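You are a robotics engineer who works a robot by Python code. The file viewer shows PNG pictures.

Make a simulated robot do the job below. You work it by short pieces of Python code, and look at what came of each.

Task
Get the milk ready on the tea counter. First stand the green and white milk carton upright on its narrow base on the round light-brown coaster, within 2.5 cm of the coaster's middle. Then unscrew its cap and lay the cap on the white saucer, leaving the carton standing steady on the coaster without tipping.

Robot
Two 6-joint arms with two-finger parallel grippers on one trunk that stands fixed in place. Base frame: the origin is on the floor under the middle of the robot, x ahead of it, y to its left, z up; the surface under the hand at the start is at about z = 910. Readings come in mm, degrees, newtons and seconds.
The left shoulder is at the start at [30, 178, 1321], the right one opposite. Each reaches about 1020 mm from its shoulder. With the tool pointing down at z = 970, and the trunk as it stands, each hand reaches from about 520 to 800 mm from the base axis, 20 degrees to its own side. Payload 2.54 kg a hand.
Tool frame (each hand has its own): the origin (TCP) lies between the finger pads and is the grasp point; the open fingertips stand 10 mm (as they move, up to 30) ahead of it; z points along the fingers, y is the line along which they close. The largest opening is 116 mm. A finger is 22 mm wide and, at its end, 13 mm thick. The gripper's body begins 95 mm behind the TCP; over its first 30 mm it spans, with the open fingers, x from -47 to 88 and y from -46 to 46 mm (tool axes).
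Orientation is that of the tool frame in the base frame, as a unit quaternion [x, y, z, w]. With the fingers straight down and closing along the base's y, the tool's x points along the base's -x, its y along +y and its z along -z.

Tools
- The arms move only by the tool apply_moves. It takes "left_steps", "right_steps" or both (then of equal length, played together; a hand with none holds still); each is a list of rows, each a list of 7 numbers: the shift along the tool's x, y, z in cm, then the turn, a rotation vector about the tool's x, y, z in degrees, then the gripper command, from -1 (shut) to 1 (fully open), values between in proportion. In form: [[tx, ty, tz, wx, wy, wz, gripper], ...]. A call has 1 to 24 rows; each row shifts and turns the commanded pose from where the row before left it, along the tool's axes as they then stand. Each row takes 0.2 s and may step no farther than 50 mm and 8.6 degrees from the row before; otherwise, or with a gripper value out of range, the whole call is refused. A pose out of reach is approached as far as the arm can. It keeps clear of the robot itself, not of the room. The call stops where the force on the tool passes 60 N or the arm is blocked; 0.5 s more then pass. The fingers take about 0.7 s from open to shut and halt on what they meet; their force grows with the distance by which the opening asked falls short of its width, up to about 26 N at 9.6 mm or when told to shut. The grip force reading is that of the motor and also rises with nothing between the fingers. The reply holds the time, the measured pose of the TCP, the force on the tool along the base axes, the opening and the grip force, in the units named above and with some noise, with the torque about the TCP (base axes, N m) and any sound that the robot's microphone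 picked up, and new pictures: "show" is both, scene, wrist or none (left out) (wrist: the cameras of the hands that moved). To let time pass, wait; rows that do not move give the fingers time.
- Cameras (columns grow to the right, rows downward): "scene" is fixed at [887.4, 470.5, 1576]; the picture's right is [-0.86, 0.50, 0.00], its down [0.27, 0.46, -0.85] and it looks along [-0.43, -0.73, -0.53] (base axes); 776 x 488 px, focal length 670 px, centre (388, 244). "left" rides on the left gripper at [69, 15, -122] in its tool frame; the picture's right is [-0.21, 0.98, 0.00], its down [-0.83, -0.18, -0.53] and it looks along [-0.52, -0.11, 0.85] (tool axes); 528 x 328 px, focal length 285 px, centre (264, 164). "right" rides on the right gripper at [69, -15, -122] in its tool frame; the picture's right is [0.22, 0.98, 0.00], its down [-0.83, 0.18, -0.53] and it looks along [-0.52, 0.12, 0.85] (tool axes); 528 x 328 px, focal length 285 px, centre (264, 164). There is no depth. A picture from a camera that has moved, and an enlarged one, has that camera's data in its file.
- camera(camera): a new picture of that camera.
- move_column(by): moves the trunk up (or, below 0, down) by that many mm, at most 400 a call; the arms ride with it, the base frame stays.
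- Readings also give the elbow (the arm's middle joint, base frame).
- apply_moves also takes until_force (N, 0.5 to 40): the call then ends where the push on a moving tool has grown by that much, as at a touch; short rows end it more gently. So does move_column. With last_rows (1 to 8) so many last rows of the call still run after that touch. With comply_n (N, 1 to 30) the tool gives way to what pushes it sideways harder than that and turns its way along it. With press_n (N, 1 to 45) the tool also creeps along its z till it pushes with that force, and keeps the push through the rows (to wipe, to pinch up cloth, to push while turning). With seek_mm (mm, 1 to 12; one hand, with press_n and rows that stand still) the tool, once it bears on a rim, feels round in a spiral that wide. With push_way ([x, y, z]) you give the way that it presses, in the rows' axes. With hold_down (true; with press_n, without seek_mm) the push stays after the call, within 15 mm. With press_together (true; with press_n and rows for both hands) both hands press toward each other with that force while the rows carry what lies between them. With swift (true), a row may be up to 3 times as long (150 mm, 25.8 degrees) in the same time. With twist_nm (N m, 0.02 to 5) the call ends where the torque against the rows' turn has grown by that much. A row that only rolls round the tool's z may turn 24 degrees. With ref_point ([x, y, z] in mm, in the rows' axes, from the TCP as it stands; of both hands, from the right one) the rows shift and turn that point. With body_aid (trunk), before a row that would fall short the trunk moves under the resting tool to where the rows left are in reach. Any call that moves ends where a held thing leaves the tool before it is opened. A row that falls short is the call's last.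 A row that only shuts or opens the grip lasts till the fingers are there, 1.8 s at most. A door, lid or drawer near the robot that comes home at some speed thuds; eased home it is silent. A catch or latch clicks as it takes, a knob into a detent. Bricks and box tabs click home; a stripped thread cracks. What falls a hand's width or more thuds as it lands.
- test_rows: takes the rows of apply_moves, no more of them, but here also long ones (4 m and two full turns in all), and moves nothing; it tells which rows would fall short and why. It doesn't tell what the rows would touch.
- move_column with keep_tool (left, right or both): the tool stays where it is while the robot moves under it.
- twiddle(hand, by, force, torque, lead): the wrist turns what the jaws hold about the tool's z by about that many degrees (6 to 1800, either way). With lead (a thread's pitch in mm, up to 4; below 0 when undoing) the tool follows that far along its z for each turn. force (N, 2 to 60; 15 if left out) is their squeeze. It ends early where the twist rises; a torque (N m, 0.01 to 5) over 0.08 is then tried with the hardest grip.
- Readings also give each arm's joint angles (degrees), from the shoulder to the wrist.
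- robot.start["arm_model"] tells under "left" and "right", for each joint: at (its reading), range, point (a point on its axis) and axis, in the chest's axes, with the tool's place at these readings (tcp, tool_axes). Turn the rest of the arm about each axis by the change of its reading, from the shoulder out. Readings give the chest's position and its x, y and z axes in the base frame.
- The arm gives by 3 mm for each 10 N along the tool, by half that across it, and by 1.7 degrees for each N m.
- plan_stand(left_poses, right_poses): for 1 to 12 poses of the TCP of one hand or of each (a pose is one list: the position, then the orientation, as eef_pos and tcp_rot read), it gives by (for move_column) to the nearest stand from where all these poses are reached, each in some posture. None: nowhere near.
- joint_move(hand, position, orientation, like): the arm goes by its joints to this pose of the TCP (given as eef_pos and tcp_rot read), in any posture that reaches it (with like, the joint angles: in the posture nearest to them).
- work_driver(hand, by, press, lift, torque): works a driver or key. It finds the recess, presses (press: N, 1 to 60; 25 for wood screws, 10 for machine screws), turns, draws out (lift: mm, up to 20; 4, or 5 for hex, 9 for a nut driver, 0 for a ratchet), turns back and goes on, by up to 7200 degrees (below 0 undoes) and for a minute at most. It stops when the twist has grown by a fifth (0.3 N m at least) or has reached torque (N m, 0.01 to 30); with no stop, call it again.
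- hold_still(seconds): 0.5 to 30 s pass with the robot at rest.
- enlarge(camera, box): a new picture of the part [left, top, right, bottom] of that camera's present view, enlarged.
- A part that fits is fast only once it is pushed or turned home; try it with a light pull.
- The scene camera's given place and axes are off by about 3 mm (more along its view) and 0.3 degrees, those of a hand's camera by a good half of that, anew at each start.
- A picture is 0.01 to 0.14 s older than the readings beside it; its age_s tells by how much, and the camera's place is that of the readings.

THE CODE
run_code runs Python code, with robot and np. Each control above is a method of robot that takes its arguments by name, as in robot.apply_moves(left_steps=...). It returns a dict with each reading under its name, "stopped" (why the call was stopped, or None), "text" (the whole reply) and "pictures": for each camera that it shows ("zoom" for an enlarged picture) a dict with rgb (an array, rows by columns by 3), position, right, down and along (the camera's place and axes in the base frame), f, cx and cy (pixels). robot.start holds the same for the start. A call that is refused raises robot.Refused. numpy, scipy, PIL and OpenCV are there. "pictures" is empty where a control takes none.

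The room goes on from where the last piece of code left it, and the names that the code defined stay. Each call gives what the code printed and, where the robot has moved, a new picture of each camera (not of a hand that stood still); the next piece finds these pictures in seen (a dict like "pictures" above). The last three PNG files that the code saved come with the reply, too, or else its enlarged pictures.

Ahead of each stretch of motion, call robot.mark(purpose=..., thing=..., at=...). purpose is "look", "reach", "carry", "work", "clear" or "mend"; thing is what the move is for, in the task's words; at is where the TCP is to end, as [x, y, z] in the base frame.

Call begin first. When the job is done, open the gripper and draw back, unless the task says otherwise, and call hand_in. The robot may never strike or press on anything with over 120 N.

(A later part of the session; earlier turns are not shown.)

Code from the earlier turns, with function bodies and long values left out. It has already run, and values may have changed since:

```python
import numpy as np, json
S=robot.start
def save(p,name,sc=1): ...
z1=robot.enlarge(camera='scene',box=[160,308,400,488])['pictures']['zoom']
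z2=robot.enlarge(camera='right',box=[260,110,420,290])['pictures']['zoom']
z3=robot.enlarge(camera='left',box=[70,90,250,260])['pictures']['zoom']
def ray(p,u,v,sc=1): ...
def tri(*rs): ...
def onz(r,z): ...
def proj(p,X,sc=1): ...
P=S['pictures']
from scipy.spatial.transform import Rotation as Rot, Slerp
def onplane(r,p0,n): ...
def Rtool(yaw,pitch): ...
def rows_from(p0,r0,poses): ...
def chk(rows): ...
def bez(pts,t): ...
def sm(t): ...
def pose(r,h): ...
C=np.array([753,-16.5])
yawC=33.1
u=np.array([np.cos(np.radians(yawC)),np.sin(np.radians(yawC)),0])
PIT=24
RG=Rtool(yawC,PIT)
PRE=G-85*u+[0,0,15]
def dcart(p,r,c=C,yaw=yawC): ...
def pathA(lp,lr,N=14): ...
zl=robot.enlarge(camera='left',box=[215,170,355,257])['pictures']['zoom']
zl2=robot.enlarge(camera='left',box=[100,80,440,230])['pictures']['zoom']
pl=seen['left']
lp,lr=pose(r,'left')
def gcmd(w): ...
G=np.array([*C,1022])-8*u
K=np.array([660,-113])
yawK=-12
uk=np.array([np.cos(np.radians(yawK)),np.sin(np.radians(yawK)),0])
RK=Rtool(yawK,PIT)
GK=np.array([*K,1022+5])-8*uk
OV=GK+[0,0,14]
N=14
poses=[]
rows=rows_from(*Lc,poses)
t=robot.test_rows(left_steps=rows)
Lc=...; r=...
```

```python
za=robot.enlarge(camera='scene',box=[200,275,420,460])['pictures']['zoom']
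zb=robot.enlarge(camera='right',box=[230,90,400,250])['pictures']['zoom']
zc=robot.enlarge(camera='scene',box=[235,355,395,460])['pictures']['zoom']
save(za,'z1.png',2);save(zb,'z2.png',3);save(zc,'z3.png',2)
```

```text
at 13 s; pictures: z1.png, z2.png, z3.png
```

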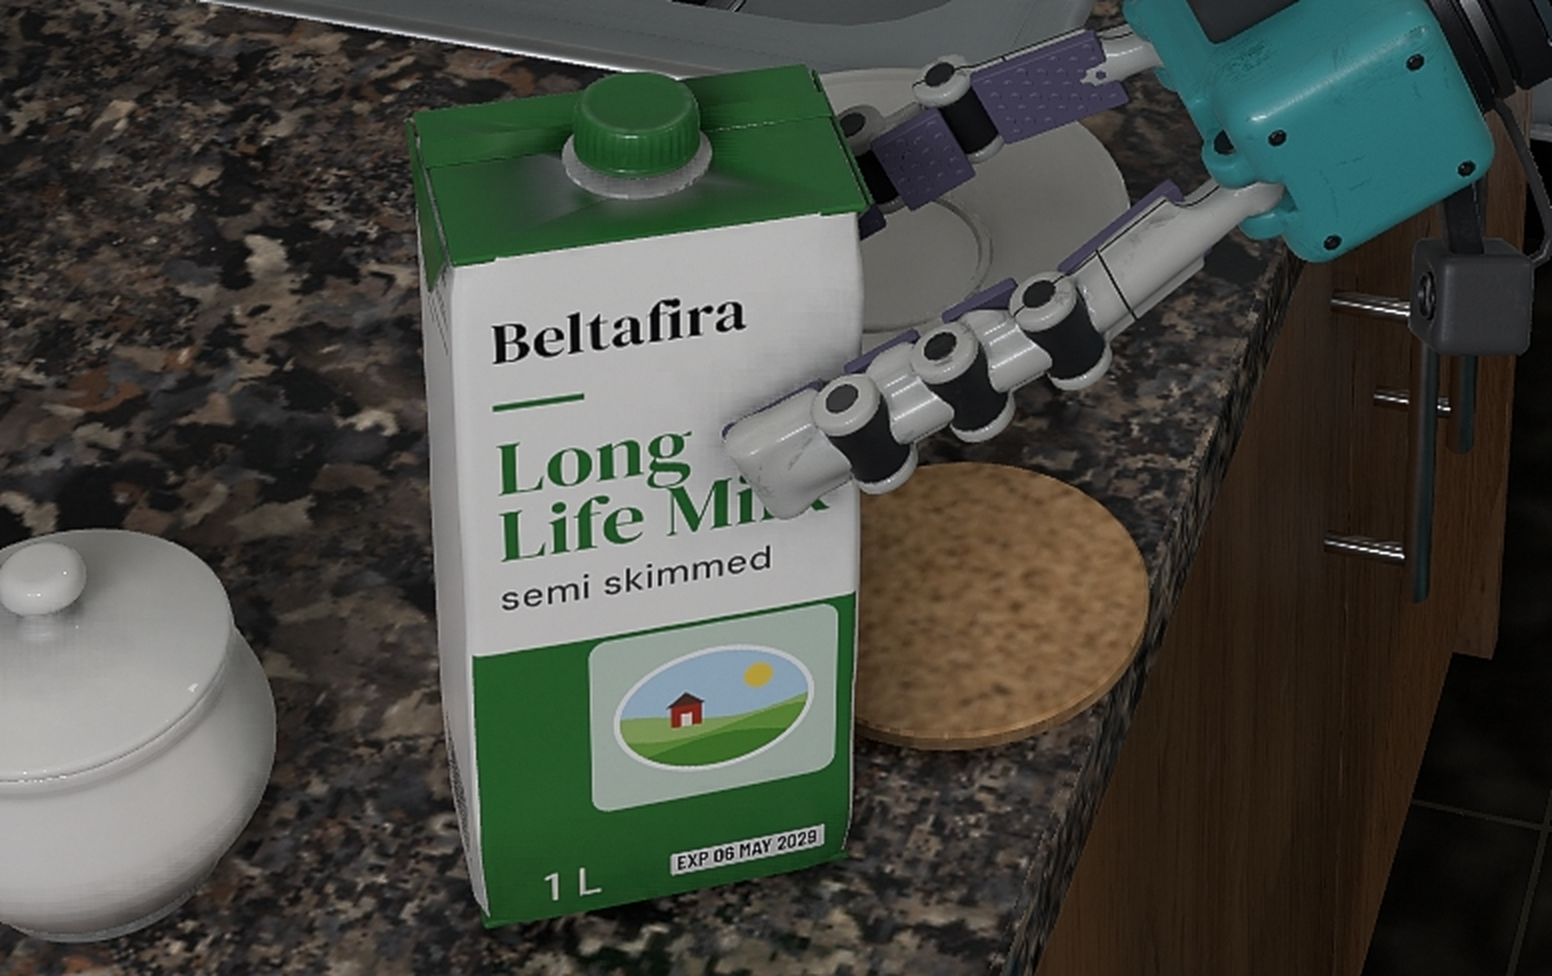

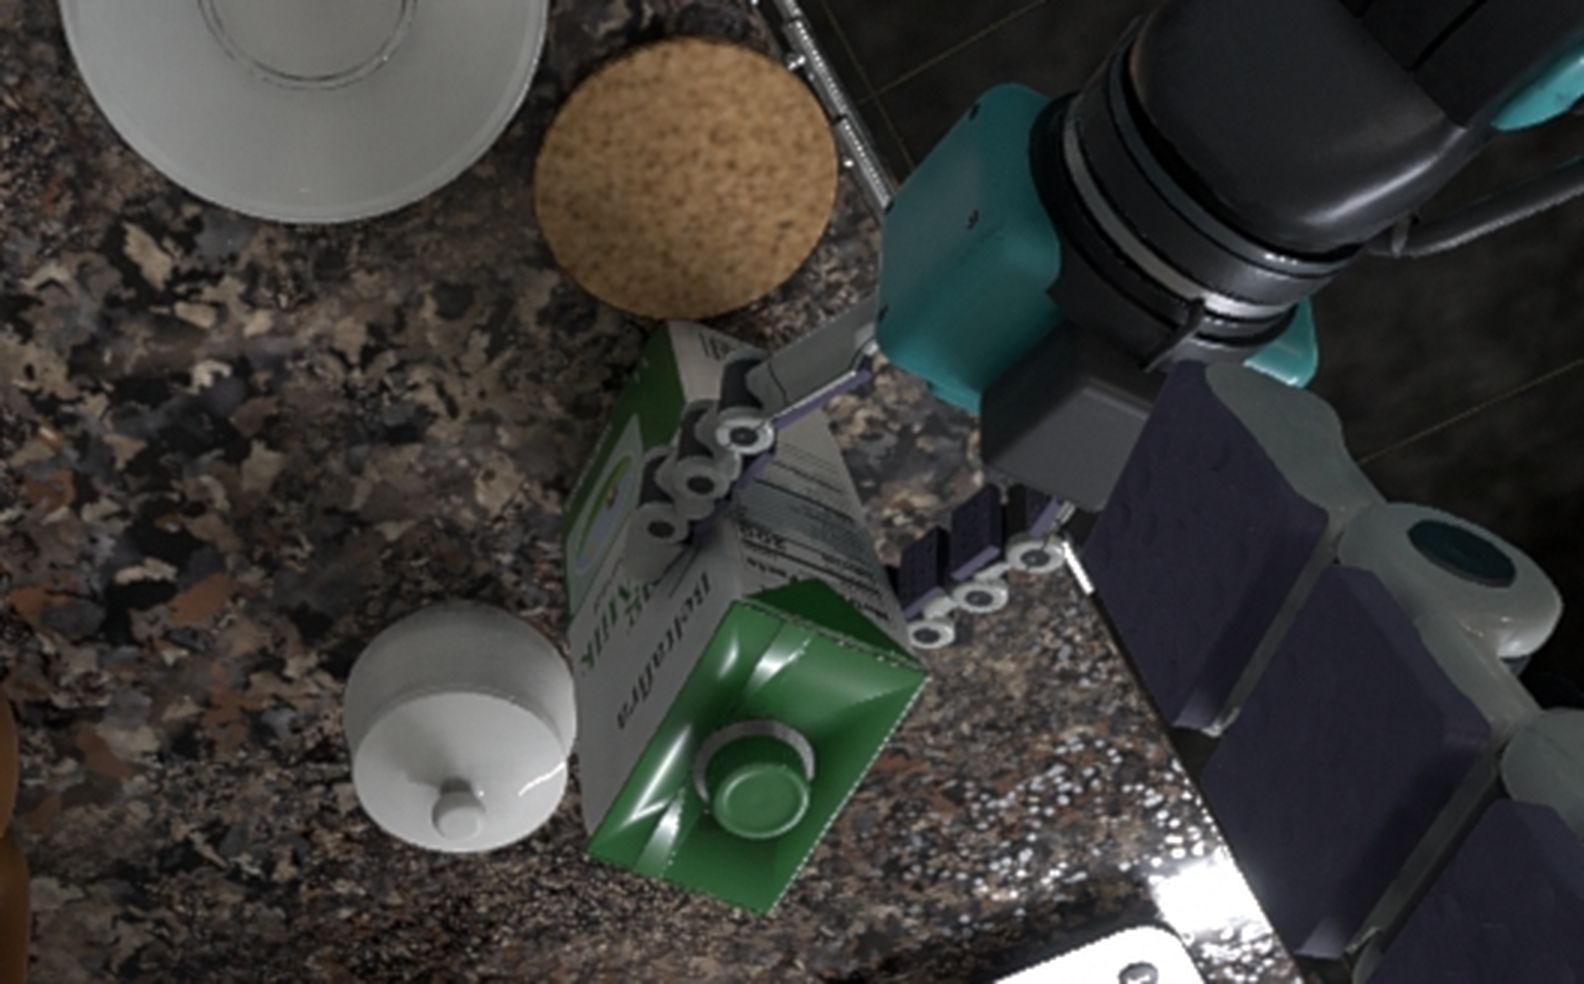

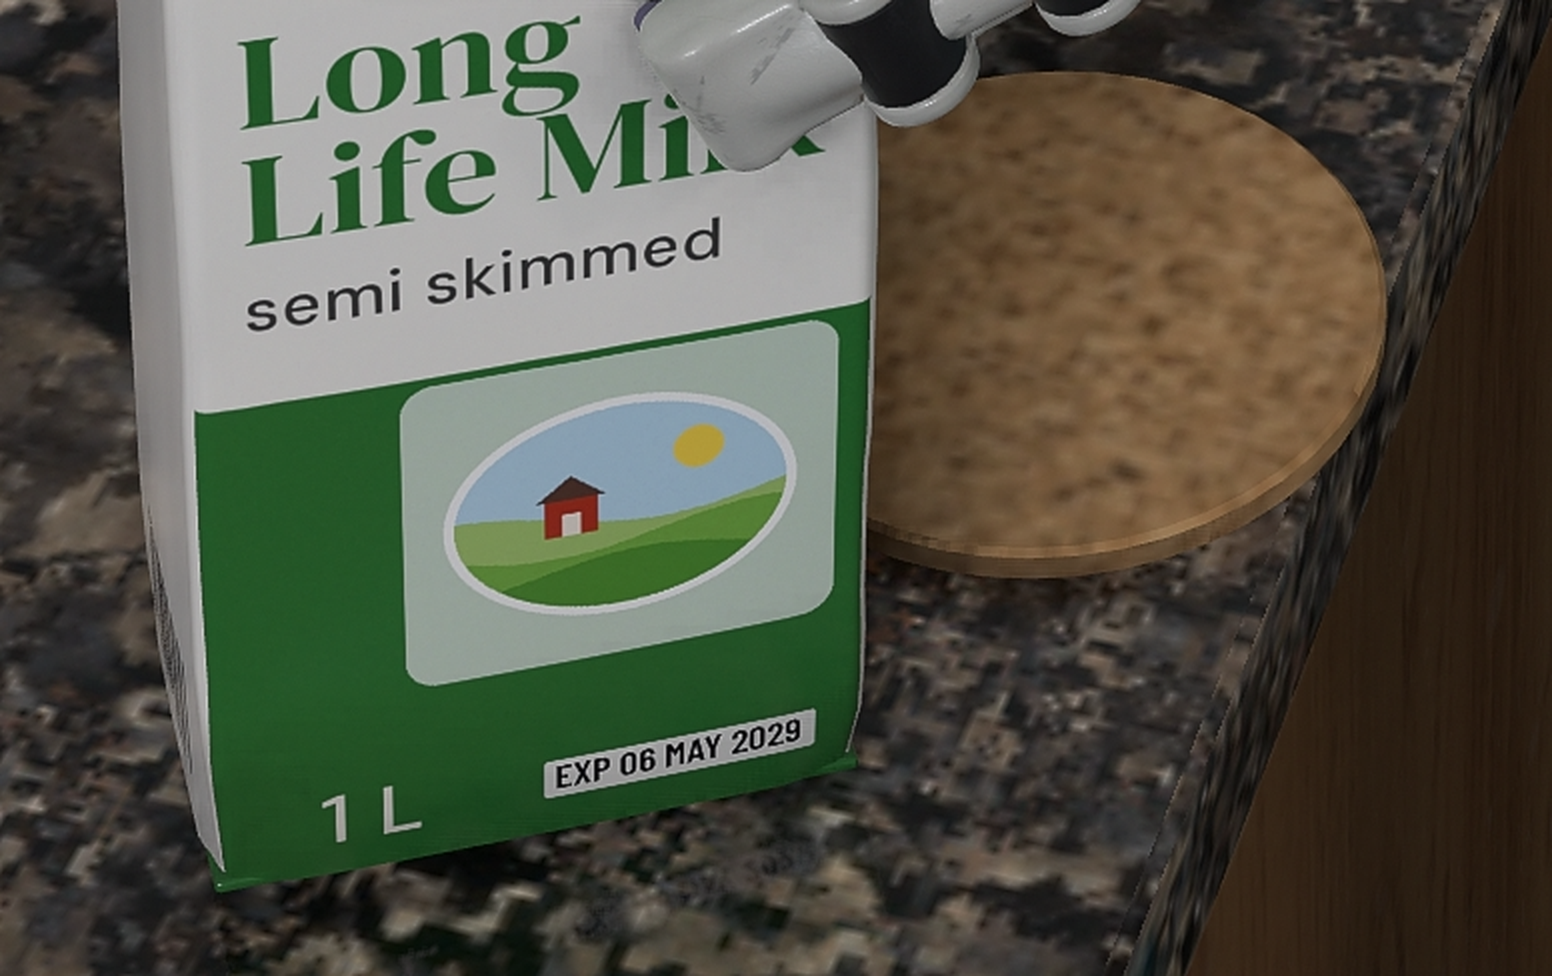

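```python
pts={'cap':((637,103),(760,797)),'nf':((455,265),(768,914)),'nb':((411,117),(586,851)),'ff':((872,208),(930,674)),'fb':((810,66),(735,601))}
Q={}
for k,(a,b) in pts.items():
    Q[k],e=tri(ray(za,*a,2),ray(zb,*b,3));print(k,Q[k],e)
ax=(Q['nf']+Q['nb']-Q['ff']-Q['fb'])/2;ay=(Q['nf']+Q['ff']-Q['nb']-Q['fb'])/2
print(ax,ay,np.degrees(np.arcsin(ax[2]/np.linalg.norm(ax))),np.degrees(np.arcsin(ay[2]/np.linalg.norm(ay))))
print('bottom',onz(ray(zc,218,890,2),910),onz(ray(zc,857,765,2),910),onz(ray(zb,670,321,3),910))
def fitc(P3):
    P3=np.array(P3);A=np.c_[2*P3[:,:2],np.ones(len(P3))];b=(P3[:,:2]**2).sum(1);s=np.linalg.lstsq(A,b,rcond=None)[0]
    return s[:2],np.sqrt(s[2]+s[:2]@s[:2])
print('coaster now R',fitc([onz(ray(zb,*uv,3),915) for uv in [(535,188),(697,42),(838,166),(680,319),(570,275),(800,268)]]))
print('coaster now S',fitc([onz(ray(zc,*uv,2),915) for uv in [(1075,70),(1250,115),(1385,290),(1290,470),(1050,556),(880,525)]]))
print('coaster 0 S',fitc([onz(ray(z1,*uv),915) for uv in [(490,214),(550,233),(581,285),(550,345),(485,369)]]))
print('coaster 0 R',fitc([onz(ray(z2,*uv),915) for uv in [(151,68),(198,28),(237,60),(190,101)]]))
pr=robot.camera(camera='right')['pictures']['right'];save(pr,'z1.png',2)
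```

```text
cap [ 680.1 -117.3 1123.3] [2.0, 2.0]
nf [ 729.9  -97.7 1113. ] [1.7, 1.7]
nb [ 719.6 -152.3 1111.5] [2.3, 2.3]
ff [ 644.1  -80.4 1106.4] [1.0, 1.0]
fb [ 633.2 -135.2 1105.5] [1.0, 1.0]
[ 86.1 -17.3   6.3] [10.6 54.7  1.2] 4.116118338443929 1.2035402265948794
bottom [ 743.  -109.6  910. ] [659.1 -85.9 910. ] [ 656.1 -125.8  910. ]
coaster now R (array([ 604.3, -135.2]), np.float64(49.75484812222666))
coaster now S (array([ 597.8, -148. ]), np.float64(50.18427560909033))
coaster 0 S (array([ 656.6, -124. ]), np.float64(50.91575707868847))
coaster 0 R (array([ 661.1, -113.4]), np.float64(49.71598392907876))
at 13 s; pictures: z1.png
```

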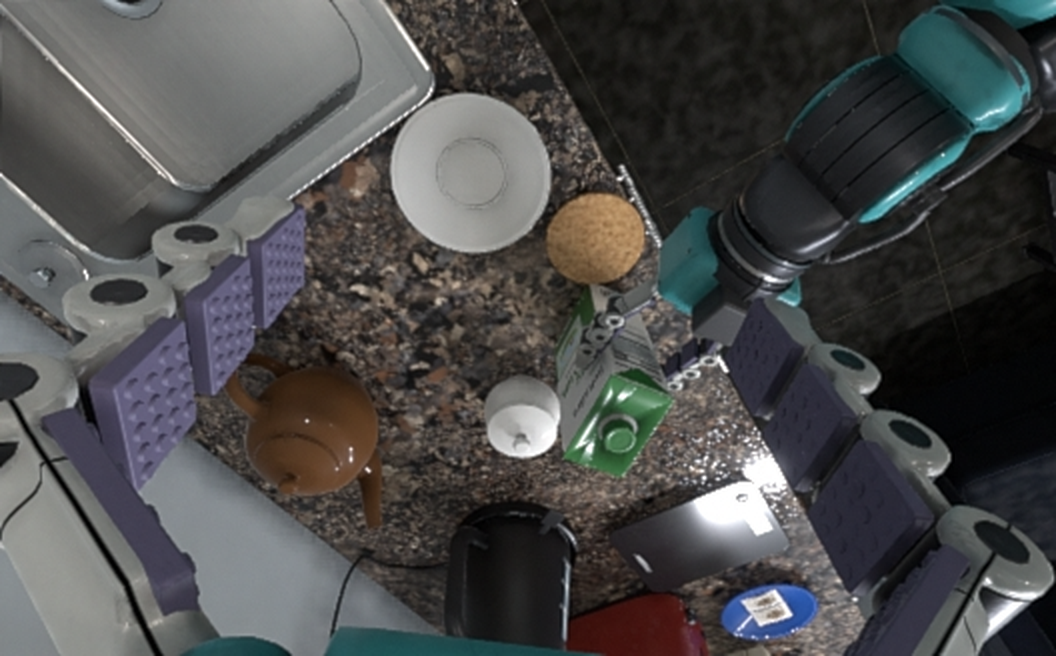

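```python
zb_mis=zb;zc_mis=zc
T=np.array([658.,-109.5,1050.]);RT=Rtool(-12,26)
robot.mark(purpose='mend',thing='milk carton',at=T.tolist())
sl=Slerp([0,1],Rot.concatenate([Lc[1],RT]))
mid=np.array([651,-108,1049.])
poses=[(bez([Lc[0],mid,T],s),sl(s),-1) for s in (0.25,0.5,0.75,1,1,1)]
r=robot.apply_moves(left_steps=rows_from(*Lc,poses));print(r['text']);Lc=(T,RT)
za=robot.enlarge(camera='scene',box=[200,275,420,460])['pictures']['zoom']
zb=robot.enlarge(camera='right',box=[230,90,400,250])['pictures']['zoom']
save(za,'z1.png',2);save(zb,'z2.png',3)
```

```text
time: 14.0
left_eef_pos: [656.0, -108.9, 1053.1]
left_tcp_rot: [0.091, 0.845, -0.053, 0.525]
left_force: [1.1, 2.0, -0.5]
left_mean force: [1.26, 2.4, 0.99]
left_moment: [0.23, 0.17, 0.03]
left_opening: 59.1
left_gripper_force: 25.3
left_joint angles: [-30.4, 41.1, 0.0, 154.3, -32.9, 31.6, 36.7]
left_elbow: [230.1, 59.2, 1458.0]
right_eef_pos: [460.3, -240.6, 1331.8]
right_tcp_rot: [-0.001, 1.0, 0.0, -0.001]
right_force: [0.3, -0.2, -0.3]
right_mean force: [0.18, -0.22, 0.32]
right_moment: [-0.01, 0.02, 0.0]
right_opening: 115.9
right_gripper_force: 0.0
right_joint angles: [8.2, 1.1, 0.0, 83.8, 0.0, 90.0, -8.2]
right_elbow: [39.9, -179.3, 1543.5]
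left joints allow a turn about the tool's z of: [210.0, -130.0]
trunk travel left (down, up): [-239.0, 301.0]
chest position: [2.8, -0.5, 1188.8]
chest axes: [[1.0, -0.0001, -0.0029], [0.0001, 1.0, 0.0007], [0.0029, -0.0007, 1.0]]
at 14 s; pictures: scene, left, z1.png, z2.png
```

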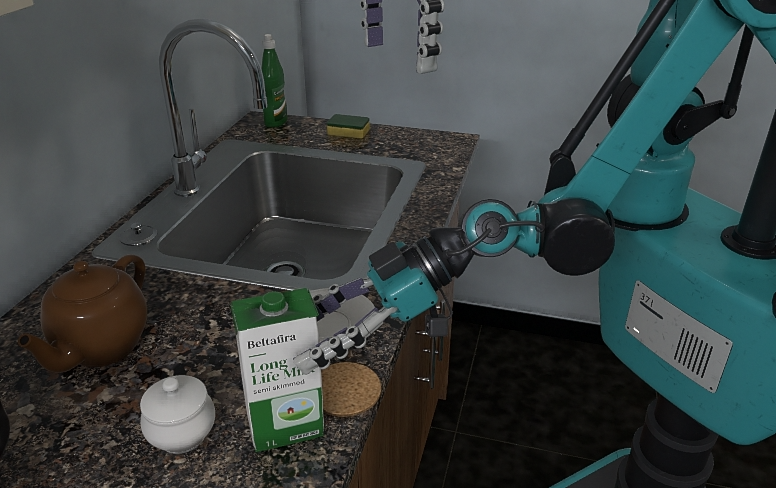

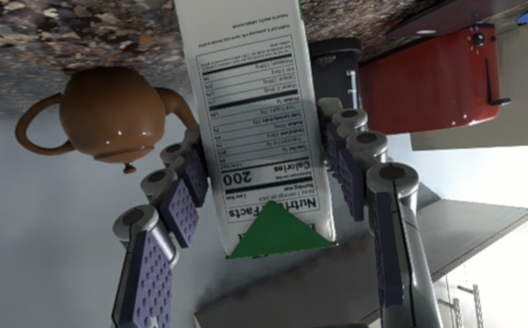

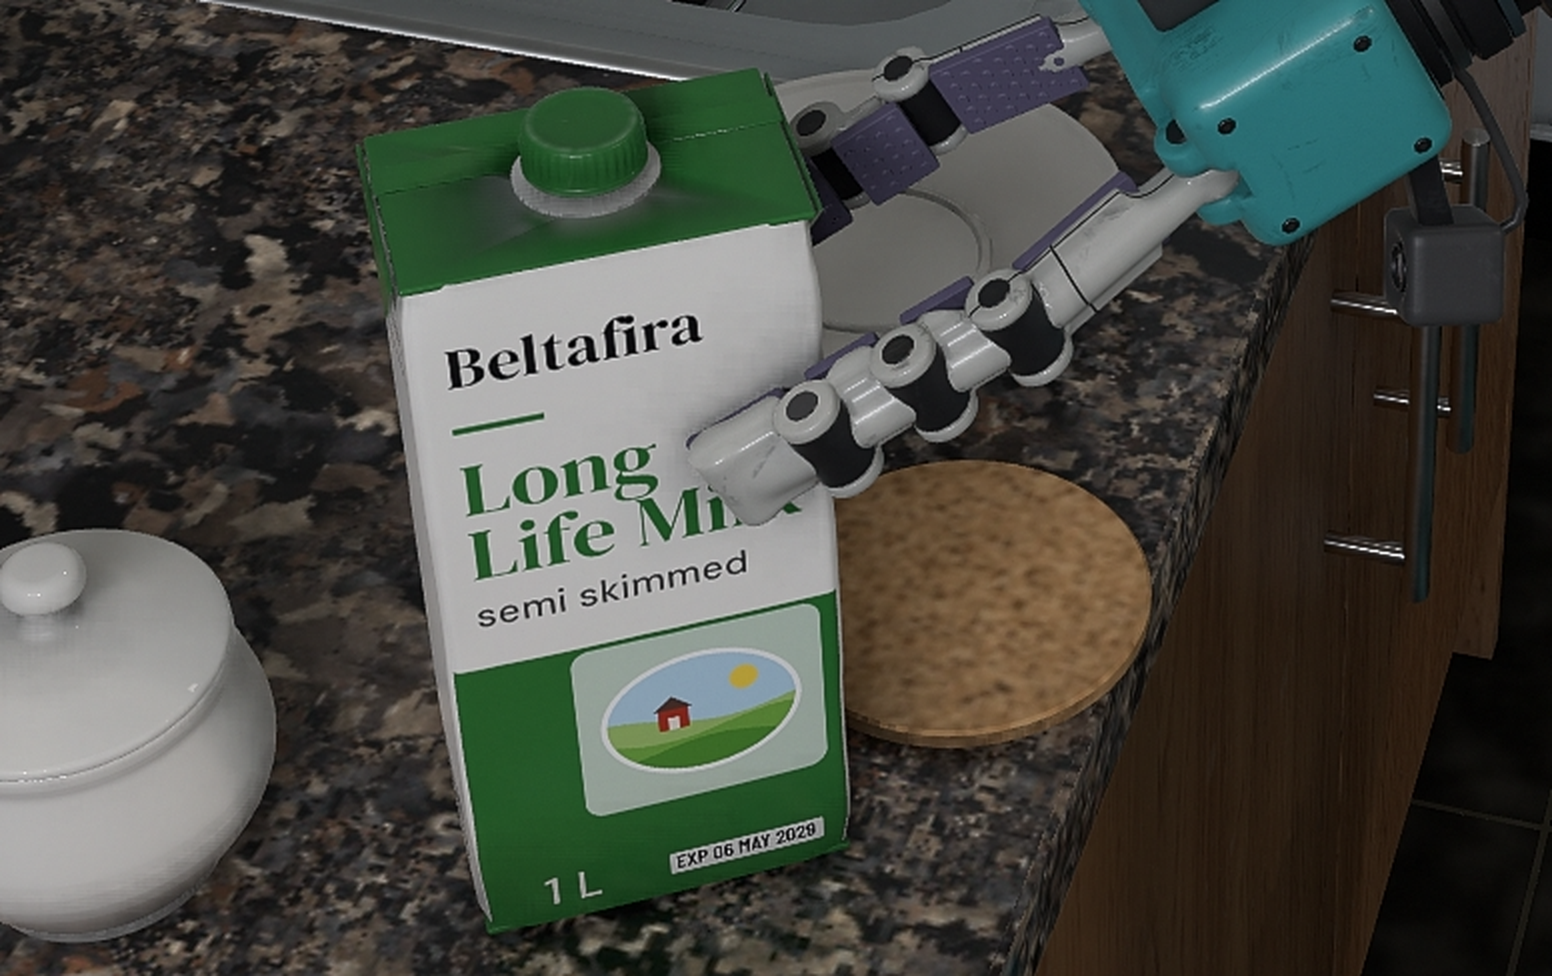

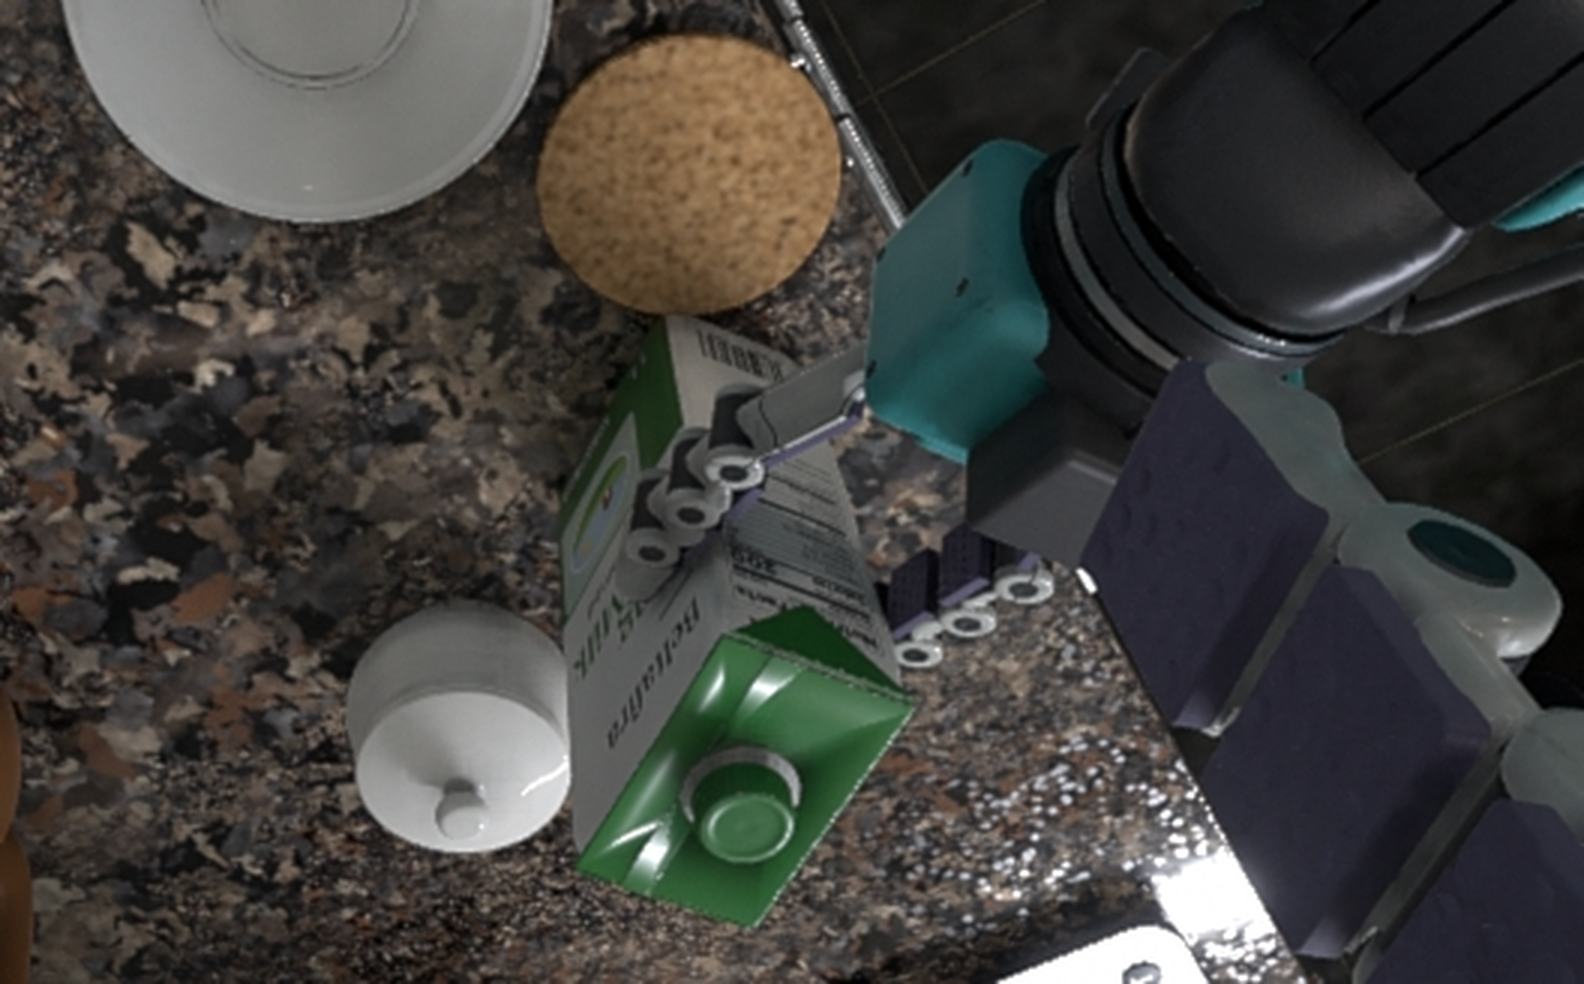

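```python
from scipy.optimize import least_squares
def zoomed(p,box):
    H,W=p['rgb'].shape[:2];s=min(W/(box[2]-box[0]),H/(box[3]-box[1]))
    q={k:p[k] for k in('position','right','down','along')};q['f']=p['f']*s
    q['cx']=W/2+(p['cx']-(box[0]+box[2])/2)*s;q['cy']=H/2+(p['cy']-(box[1]+box[3])/2)*s;return q
def corr(p,e):
    M=np.c_[p['right'],p['down'],p['along']];M2=M@Rot.from_rotvec(np.radians(e[3:])).as_matrix()
    q=dict(p);q['position']=p['position']+M@e[:3];q['right'],q['down'],q['along']=M2.T;return q
a0=zoomed(P['scene'],[190,340,330,440]);b0=zoomed(P['right'],[300,215,400,277]);c0=zoomed(P['left'],[110,185,220,255])
zlf=robot.enlarge(camera='left',box=[100,90,430,250])['pictures']['zoom'];save(zlf,'z1.png',3)
zrf=robot.enlarge(camera='right',box=[30,90,490,260])['pictures']['zoom'];save(zrf,'z2.png',3)
obs=[]
def add(n,c,p,uv,sc): obs.append((n,c,p,np.array(uv)/sc))
for n,a,b,c in [('cap',(547,229),(560,447),(376,423)),('nf',(527,601),(743,501),(738,410)),('nb',(178,448),(424,573),(532,583)),('ff',(915,178),(665,162),None),('fb',(587,53),(316,245),None)]:
    add(('c',0,n),0,a0,a,1.5);add(('c',0,n),1,b0,b,2)
    if c: add(('c',0,n),2,c0,c,2)
add(('c',0,'ff'),2,zl,(850,398),2);add(('c',0,'fb'),2,zl,(238,493),2)
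for k,(a,b) in pts.items(): add(('c',1,k),0,za,a,2);add(('c',1,k),1,zb_mis,b,3)
pts2={'cap':((581,119),(746,824)),'nf':((402,297),(754,927)),'nb':((362,141),(578,866)),'ff':((820,216),(914,702)),'fb':((763,69),(723,636))}
for k,(a,b) in pts2.items(): add(('c',2,k),0,za,a,2);add(('c',2,k),1,zb,b,3)
HP=[pose(S,'left')+(115.9,),(np.array([648.5,-105.8,1050.3]),Rot.from_quat([0.094,0.827,-0.049,0.553]),59.5),pose(r,'left')+(59.2,)]
def addj(i,side,c,p,uvs,sc):
    for j,uv in enumerate(uvs): add(('j',i,side,j),c,p,uv,sc)
addj(0,-1,0,P['scene'],[(1035,320),(1027,380),(1021,434)],2);addj(0,1,0,P['scene'],[(1342,503),(1324,568),(1305,631)],2)
addj(1,1,0,za,[(1040,293),(940,346),(841,399)],2);addj(1,-1,0,za,[(941,76),(854,125)],2)
addj(1,-1,1,zb_mis,[(745,436),(700,484),(660,528)],3);addj(1,1,1,zb_mis,[(1037,557),(980,598),(929,636)],3)
addj(2,1,0,za,[(994,293),(898,348),(801,406)],2);addj(2,-1,0,za,[(896,67),(812,121)],2)
addj(2,-1,1,zb,[(734,471),(691,515),(650,553)],3);addj(2,1,1,zb,[(1025,589),(968,624),(919,655)],3)
za2,zb2=za,zb
r_set=r
```

```text
at 14 s; pictures: z1.png, z2.png
```

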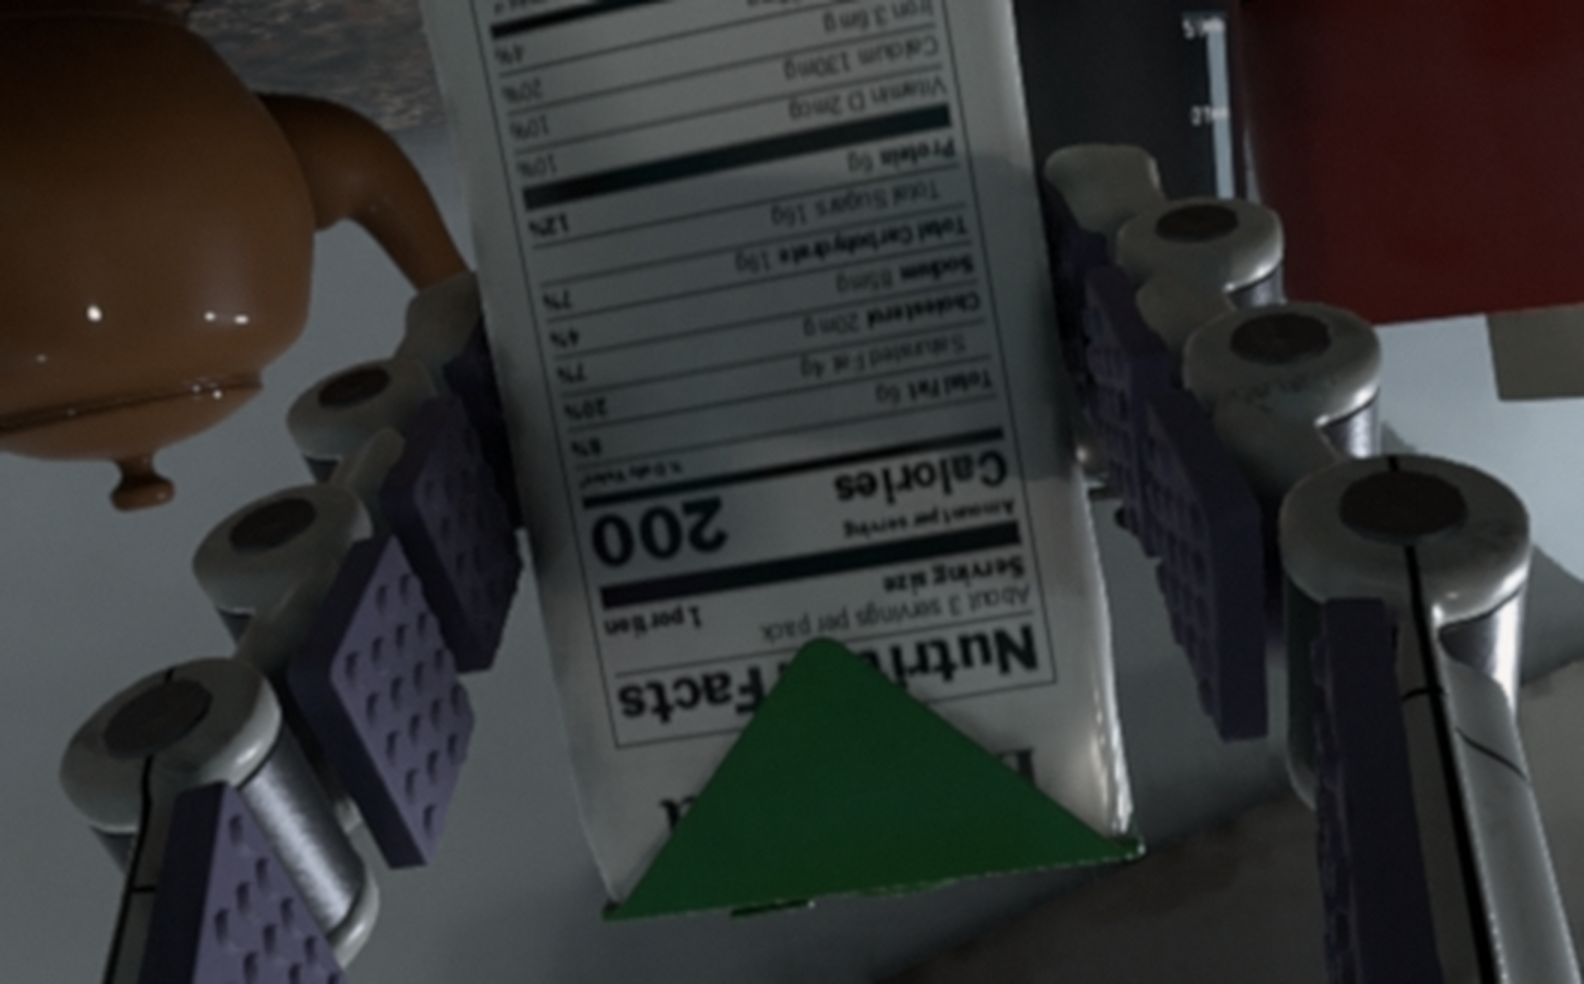

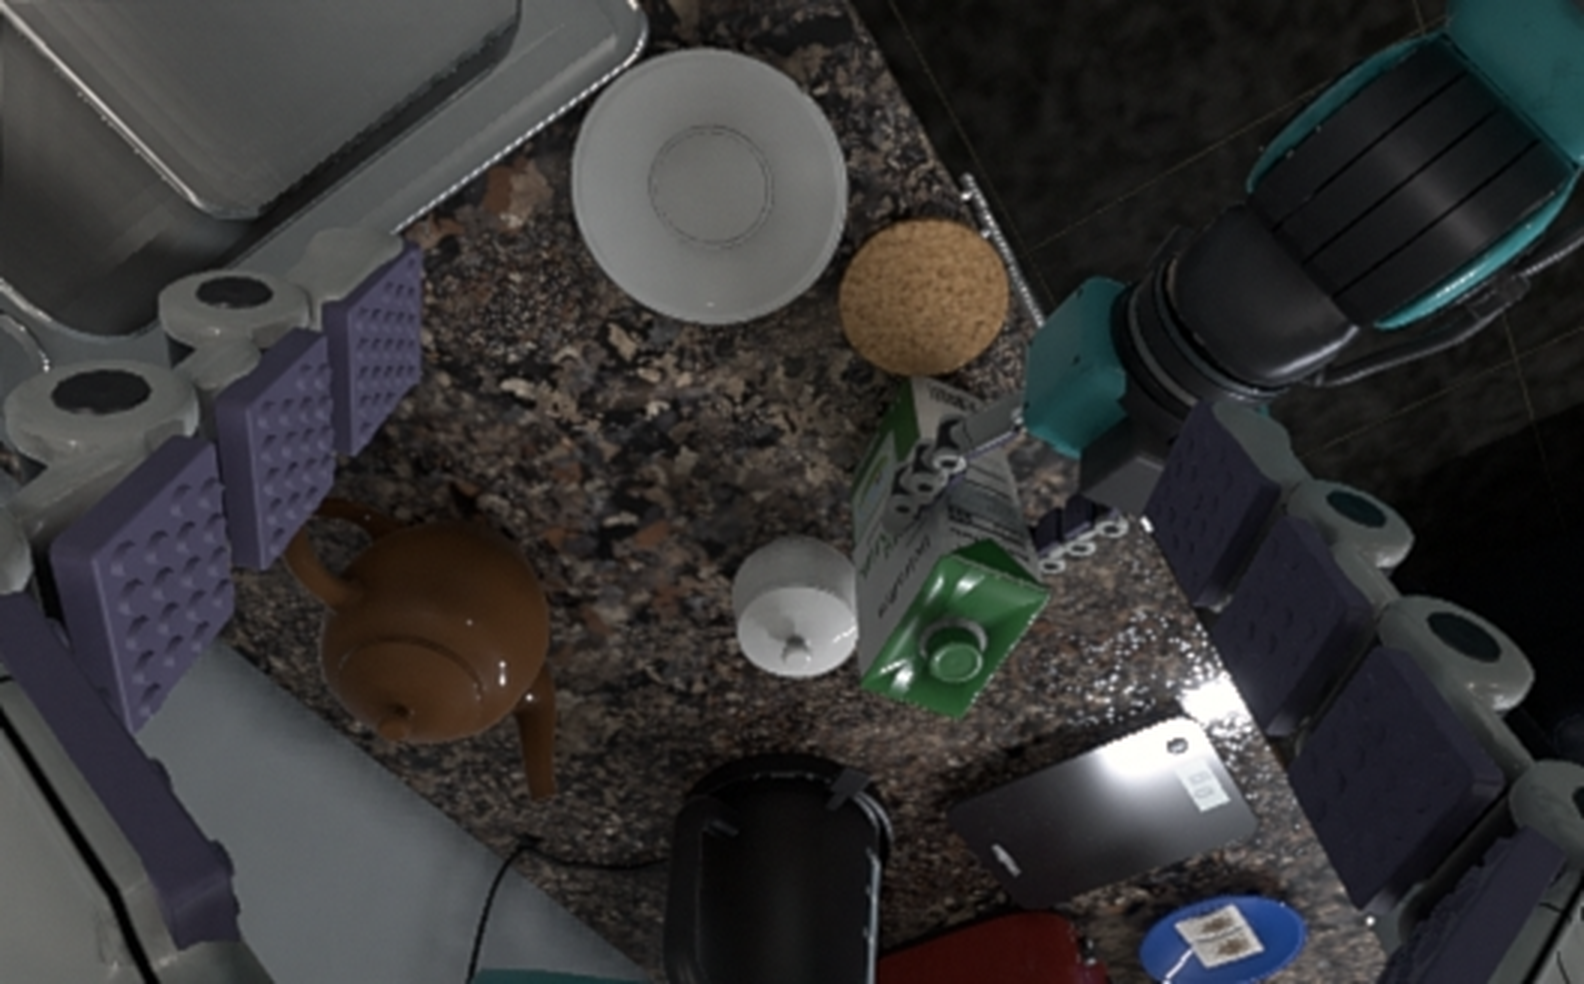

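```python
HP.append(pose(r_set,'right')+(115.9,))
def addk(i,side,c,p,uvs,sc,js=(0,1,2)):
    for j,uv in zip(js,uvs): add(('k',i,side,j),c,p,uv,sc)
addk(2,-1,2,zlf,[(158,718),(272,525),(354,386)],3);addk(2,1,2,zlf,[(1403,508),(1280,340),(1196,223)],3)
addk(3,-1,1,zrf,[(101,391),(233,292)],3,(1,2));addk(3,1,1,zrf,[(1465,637),(1356,510)],3,(1,2))
add(('c',2,'ff'),2,zlf,(1143,852),3);add(('c',2,'fb'),2,zlf,(604,916),3)
rim=[]
def addr(i,c,p,uvs,sc):
    for uv in uvs: rim.append((i,c,p,np.array(uv,float)/sc))
addr(0,0,z1,[(490,214),(550,233),(581,285),(550,345),(485,369)],1)
addr(0,1,z2,[(151,68),(198,28),(237,60),(190,101)],1)
addr(0,2,z3,[(124,60),(168,23),(232,78),(186,116)],1)
addr(1,0,za2,[(975,460),(1080,487),(1151,592),(1090,690),(950,736),(850,712)],2)
addr(1,1,zb2,[(538,185),(700,38),(842,163),(683,315),(575,272),(803,264)],3)
# saucer rim
addr(2,0,P['scene'],[(558,638),(660,576),(755,633),(653,697)],2)
addr(2,1,zrf,[(571,187),(707,49),(848,190),(712,324)],3)
def solve():
    names=sorted({o[0] for o in obs if o[0][0]=='c'})
    X0=[tri(*[ray(o[2],*o[3]) for o in obs if o[0]==n])[0] for n in names]
    ws=sorted({round(h[2]/5) for h in HP})
    nr=max(q[0] for q in rim)+1
    c0_=[[660,-113],[603,-137],[560,-274]]+[[655,-115]]*(nr-3)
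    x0=np.r_[np.zeros(18),[13,12,24,24],[915,50,930,75],np.ravel(c0_),[-60]*len(ws),np.zeros(3*len(HP)),np.ravel(X0)]
    def unpack(x):
        i=26+2*nr;j=i+len(ws);k=j+3*len(HP)
        return x[:18].reshape(3,6),x[18:22],x[22:26],x[26:i].reshape(-1,2),dict(zip(ws,x[i:j])),x[j:k].reshape(-1,3),dict(zip(names,x[k:].reshape(-1,3)))
    def res(x):
        E,fg,cz,cc,zz,dh,X=unpack(x);out=[]
        for n,c,p,uv in obs:
            if n[0]=='c': W=X[n]
            else:
                hp_,hr,w=HP[n[1]];z=zz[round(w/5)]+[0,fg[2],fg[2]+fg[3]][n[3]]
                W=hp_+hr.apply([-fg[0] if n[0]=='j' else fg[0],n[2]*(w/2+fg[1]),z])+(dh[n[1]] if n[0]=='j' else 0)
            q=corr(p,E[c]);dist=np.linalg.norm(W-q['position'])
            out+=list((proj(q,W)-uv)/q['f']*dist/(0.4 if n[0]=='k' else 0.8))
        for i,c,p,uv in rim:
            z,R_=(cz[2],cz[3]) if i==2 else (cz[0],cz[1])
            out.append(np.linalg.norm(onz(ray(corr(p,E[c]),*uv),z)[:2]-cc[i])-R_)
        out+=list(E[0]/[3,3,6,.3,.3,.3])+list(E[1]/[2,2,3,.2,.2,.2])+list(E[2]/[2,2,3,.2,.2,.2])+list(dh.ravel()/0.7)
        return np.array(out)
    s=least_squares(res,x0);print('rms',np.sqrt(np.mean(s.fun**2)),np.abs(s.fun).max())
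    return unpack(s.x)
np.set_printoptions(precision=2,suppress=True)
E,fg,cz,cc,zz,dh,X=solve()
print(E,fg,cz,cc,zz,dh,sep='\n')
for k,v in X.items(): print(k,v)
print('bottom',onz(ray(corr(za2,E[0]),488,933,2),cz[0]-5),onz(ray(corr(za2,E[0]),847,849,2),cz[0]-5),onz(ray(corr(zb2,E[1]),666,316,3),cz[0]-5))
```

```text
rms 0.5659260449688457 1.9065480853340375
[[ 1.12  3.94 -1.1  -0.17 -0.18 -0.16]
 [ 0.14 -0.13 -2.87 -0.06 -0.24 -0.05]
 [-0.84  2.14  1.81  0.18 -0.27 -0.09]]
[12.25 13.16 24.24 24.52]
[915.55  50.21 930.95  74.8 ]
[[ 661.98 -115.14]
 [ 603.35 -139.86]
 [ 563.27 -273.24]]
{12: np.float64(-47.70072218523479), 23: np.float64(-66.75204296481778)}
[[-0.45  0.24  0.18]
 [-0.14  0.43  1.07]
 [ 0.05  0.19 -0.71]
 [-0.   -0.    0.  ]]
('c', 0, 'cap') [ 756.23  -15.26 1116.12]
('c', 0, 'fb') [ 733.95  -63.13 1101.48]
('c', 0, 'ff') [ 703.51  -14.64 1101.8 ]
('c', 0, 'nb') [ 808.87  -16.1  1101.73]
('c', 0, 'nf') [ 778.28   32.14 1101.6 ]
('c', 1, 'cap') [ 684.16 -115.62 1118.34]
('c', 1, 'fb') [ 636.79 -133.84 1099.9 ]
('c', 1, 'ff') [ 647.7   -78.22 1101.3 ]
('c', 1, 'nb') [ 723.95 -151.3  1106.37]
('c', 1, 'nf') [ 734.17  -95.91 1108.33]
('c', 2, 'cap') [ 696.25 -118.59 1116.79]
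('c', 2, 'fb') [ 647.64 -136.98 1101.18]
('c', 2, 'ff') [ 658.26  -81.82 1101.76]
('c', 2, 'nb') [ 734.85 -153.78 1102.32]
('c', 2, 'nf') [ 745.75  -98.63 1102.95]
bottom [747.74 -98.63 910.55] [663.59 -79.62 910.55] [ 655.81 -133.07  910.55]
at 14 s; pictures: none, as the robot has not moved
```

```python
print('edge',[onz(ray(corr(zrf,E[1]),*uv,3),910.5) for uv in [(848,0),(950,170),(1240,700),(1370,915)]])
K0=cc[0].copy();K1=cc[1].copy()
RP=Rtool(3,40)
PP=np.array([529,-145,946.])
AB=np.array([699,-117.3,1150.]);RA=Rtool(-11,90)
Rc=pose(r,'right')
N=16;lpz=[];rpz=[]
sl=Slerp([0,1],Rot.concatenate([Lc[1],RP]));sr=Slerp([0,1],Rot.concatenate([Rc[1],RA]))
for i in range(1,N+1):
    t=max(0,(i-2)/(N-2));s=0.3*t+0.7*sm(t)
    w=80 if s<0.3 else 80-40*min(1,(s-0.3)/0.45)
    lpz.append((bez([Lc[0],Lc[0]-70*uk+[0,0,5],PP+[-5,5,65],PP],s),sl(s),gcmd(w)))
    t=i/N;s=0.3*t+0.7*sm(t)
    rpz.append((bez([Rc[0],Rc[0]+[100,50,-15],AB+[-15,-8,90],AB],s),sr(s),gcmd(116-26*min(1,t*2))))
lr_=rows_from(*Lc,lpz);rr_=rows_from(*Rc,rpz);print(chk(lr_),chk(rr_))
t=robot.test_rows(left_steps=lr_,right_steps=rr_);print(t['text'])
t2=robot.test_rows(left_steps=rows_from(*Lc,lpz+[(PP-[0,0,8],RP,0),(PP+[70,28,-8],RP,0)]),right_steps=rows_from(*Rc,rpz+[(AB-[0,0,45],RA,0),(AB,RA,0)]));print(t2['text'])
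if 'fall short' not in t['text']+t2['text']:
    robot.mark(purpose='mend',thing='milk carton',at=[699,-117,1106])
    r=robot.apply_moves(left_steps=lr_,right_steps=rr_);print(r['text']);Lc=(PP,RP);Rc=(AB,RA)
```

```text
edge [array([ 455.19, -222.3 ,  910.5 ]), array([ 526.92, -146.66,  910.5 ]), array([873.68, 192.82, 910.5 ]), array([1106.52,  434.38,  910.5 ])]
(16, array([ 0.  ,  0.  ,  6.61, 10.26, 13.16, 15.42, 17.1 , 18.18, 18.61,
       18.36, 17.48, 16.09, 14.31, 12.15,  9.49,  6.14]), array([0.  , 0.  , 0.65, 1.02, 1.34, 1.59, 1.78, 1.9 , 1.97, 1.97, 1.9 ,
       1.78, 1.59, 1.34, 1.02, 0.65])) (16, array([ 9.08, 14.25, 18.96, 23.12, 26.55, 29.08, 30.53, 30.83, 29.98,
       28.13, 25.48, 22.32, 18.86, 15.23, 11.43,  7.34]), array([0.3 , 0.46, 0.59, 0.71, 0.8 , 0.87, 0.91, 0.93, 0.93, 0.91, 0.87,
       0.8 , 0.71, 0.59, 0.46, 0.3 ]))
every row is in reach
every row is in reach
time: 19.7
left_eef_pos: [527.1, -143.8, 946.2]
left_tcp_rot: [-0.022, 0.906, 0.011, 0.424]
left_force: [0.2, 0.2, -0.4]
left_moment: [-0.04, 0.01, 0.04]
left_opening: 39.8
left_gripper_force: 0.0
left_joint angles: [-47.2, 49.2, 0.0, 165.3, -42.7, 60.4, 61.9]
left_elbow: [211.8, -19.2, 1419.5]
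right_eef_pos: [698.4, -118.5, 1151.1]
right_tcp_rot: [0.097, 0.995, 0.0, -0.002]
right_force: [-0.9, -0.3, -0.5]
right_moment: [0.04, 0.04, 0.04]
right_opening: 89.7
right_gripper_force: 0.1
right_joint angles: [-5.3, 43.8, 0.0, 98.1, -0.1, 90.0, 16.3]
right_elbow: [276.6, -158.7, 1448.2]
left joints allow a turn about the tool's z of: [230.0, -110.0]
right joints allow a turn about the tool's z of: [150.0, -180.0]
trunk travel left (down, up): [-239.0, 301.0]
chest position: [3.2, -0.7, 1188.9]
chest axes: [[1.0, 0.0, -0.0032], [0.0, 1.0, 0.0009], [0.0032, -0.0009, 1.0]]
at 20 s; pictures: scene, right, left
```

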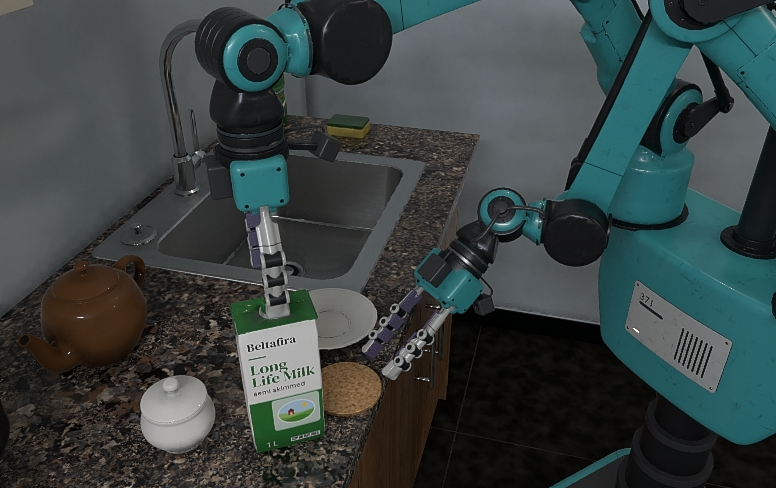

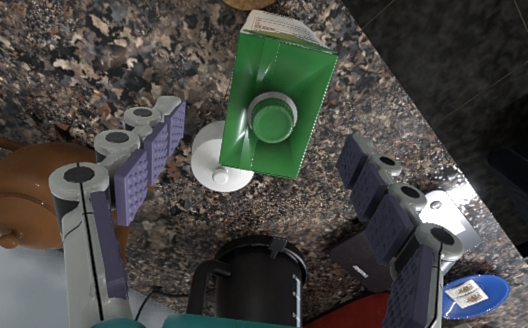

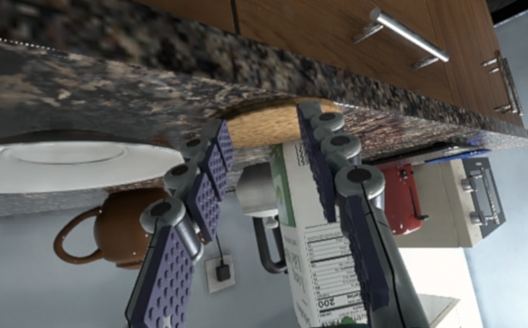

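```python
zr=robot.enlarge(camera='right',box=[190,20,370,190])['pictures']['zoom'];save(zr,'z1.png',3)
zq=robot.enlarge(camera='left',box=[190,80,360,180])['pictures']['zoom'];save(zq,'z2.png',3)
zs=robot.enlarge(camera='scene',box=[220,280,450,460])['pictures']['zoom'];save(zs,'z3.png',2)
r_ab=r
```

```text
at 20 s; pictures: z1.png, z2.png, z3.png
```

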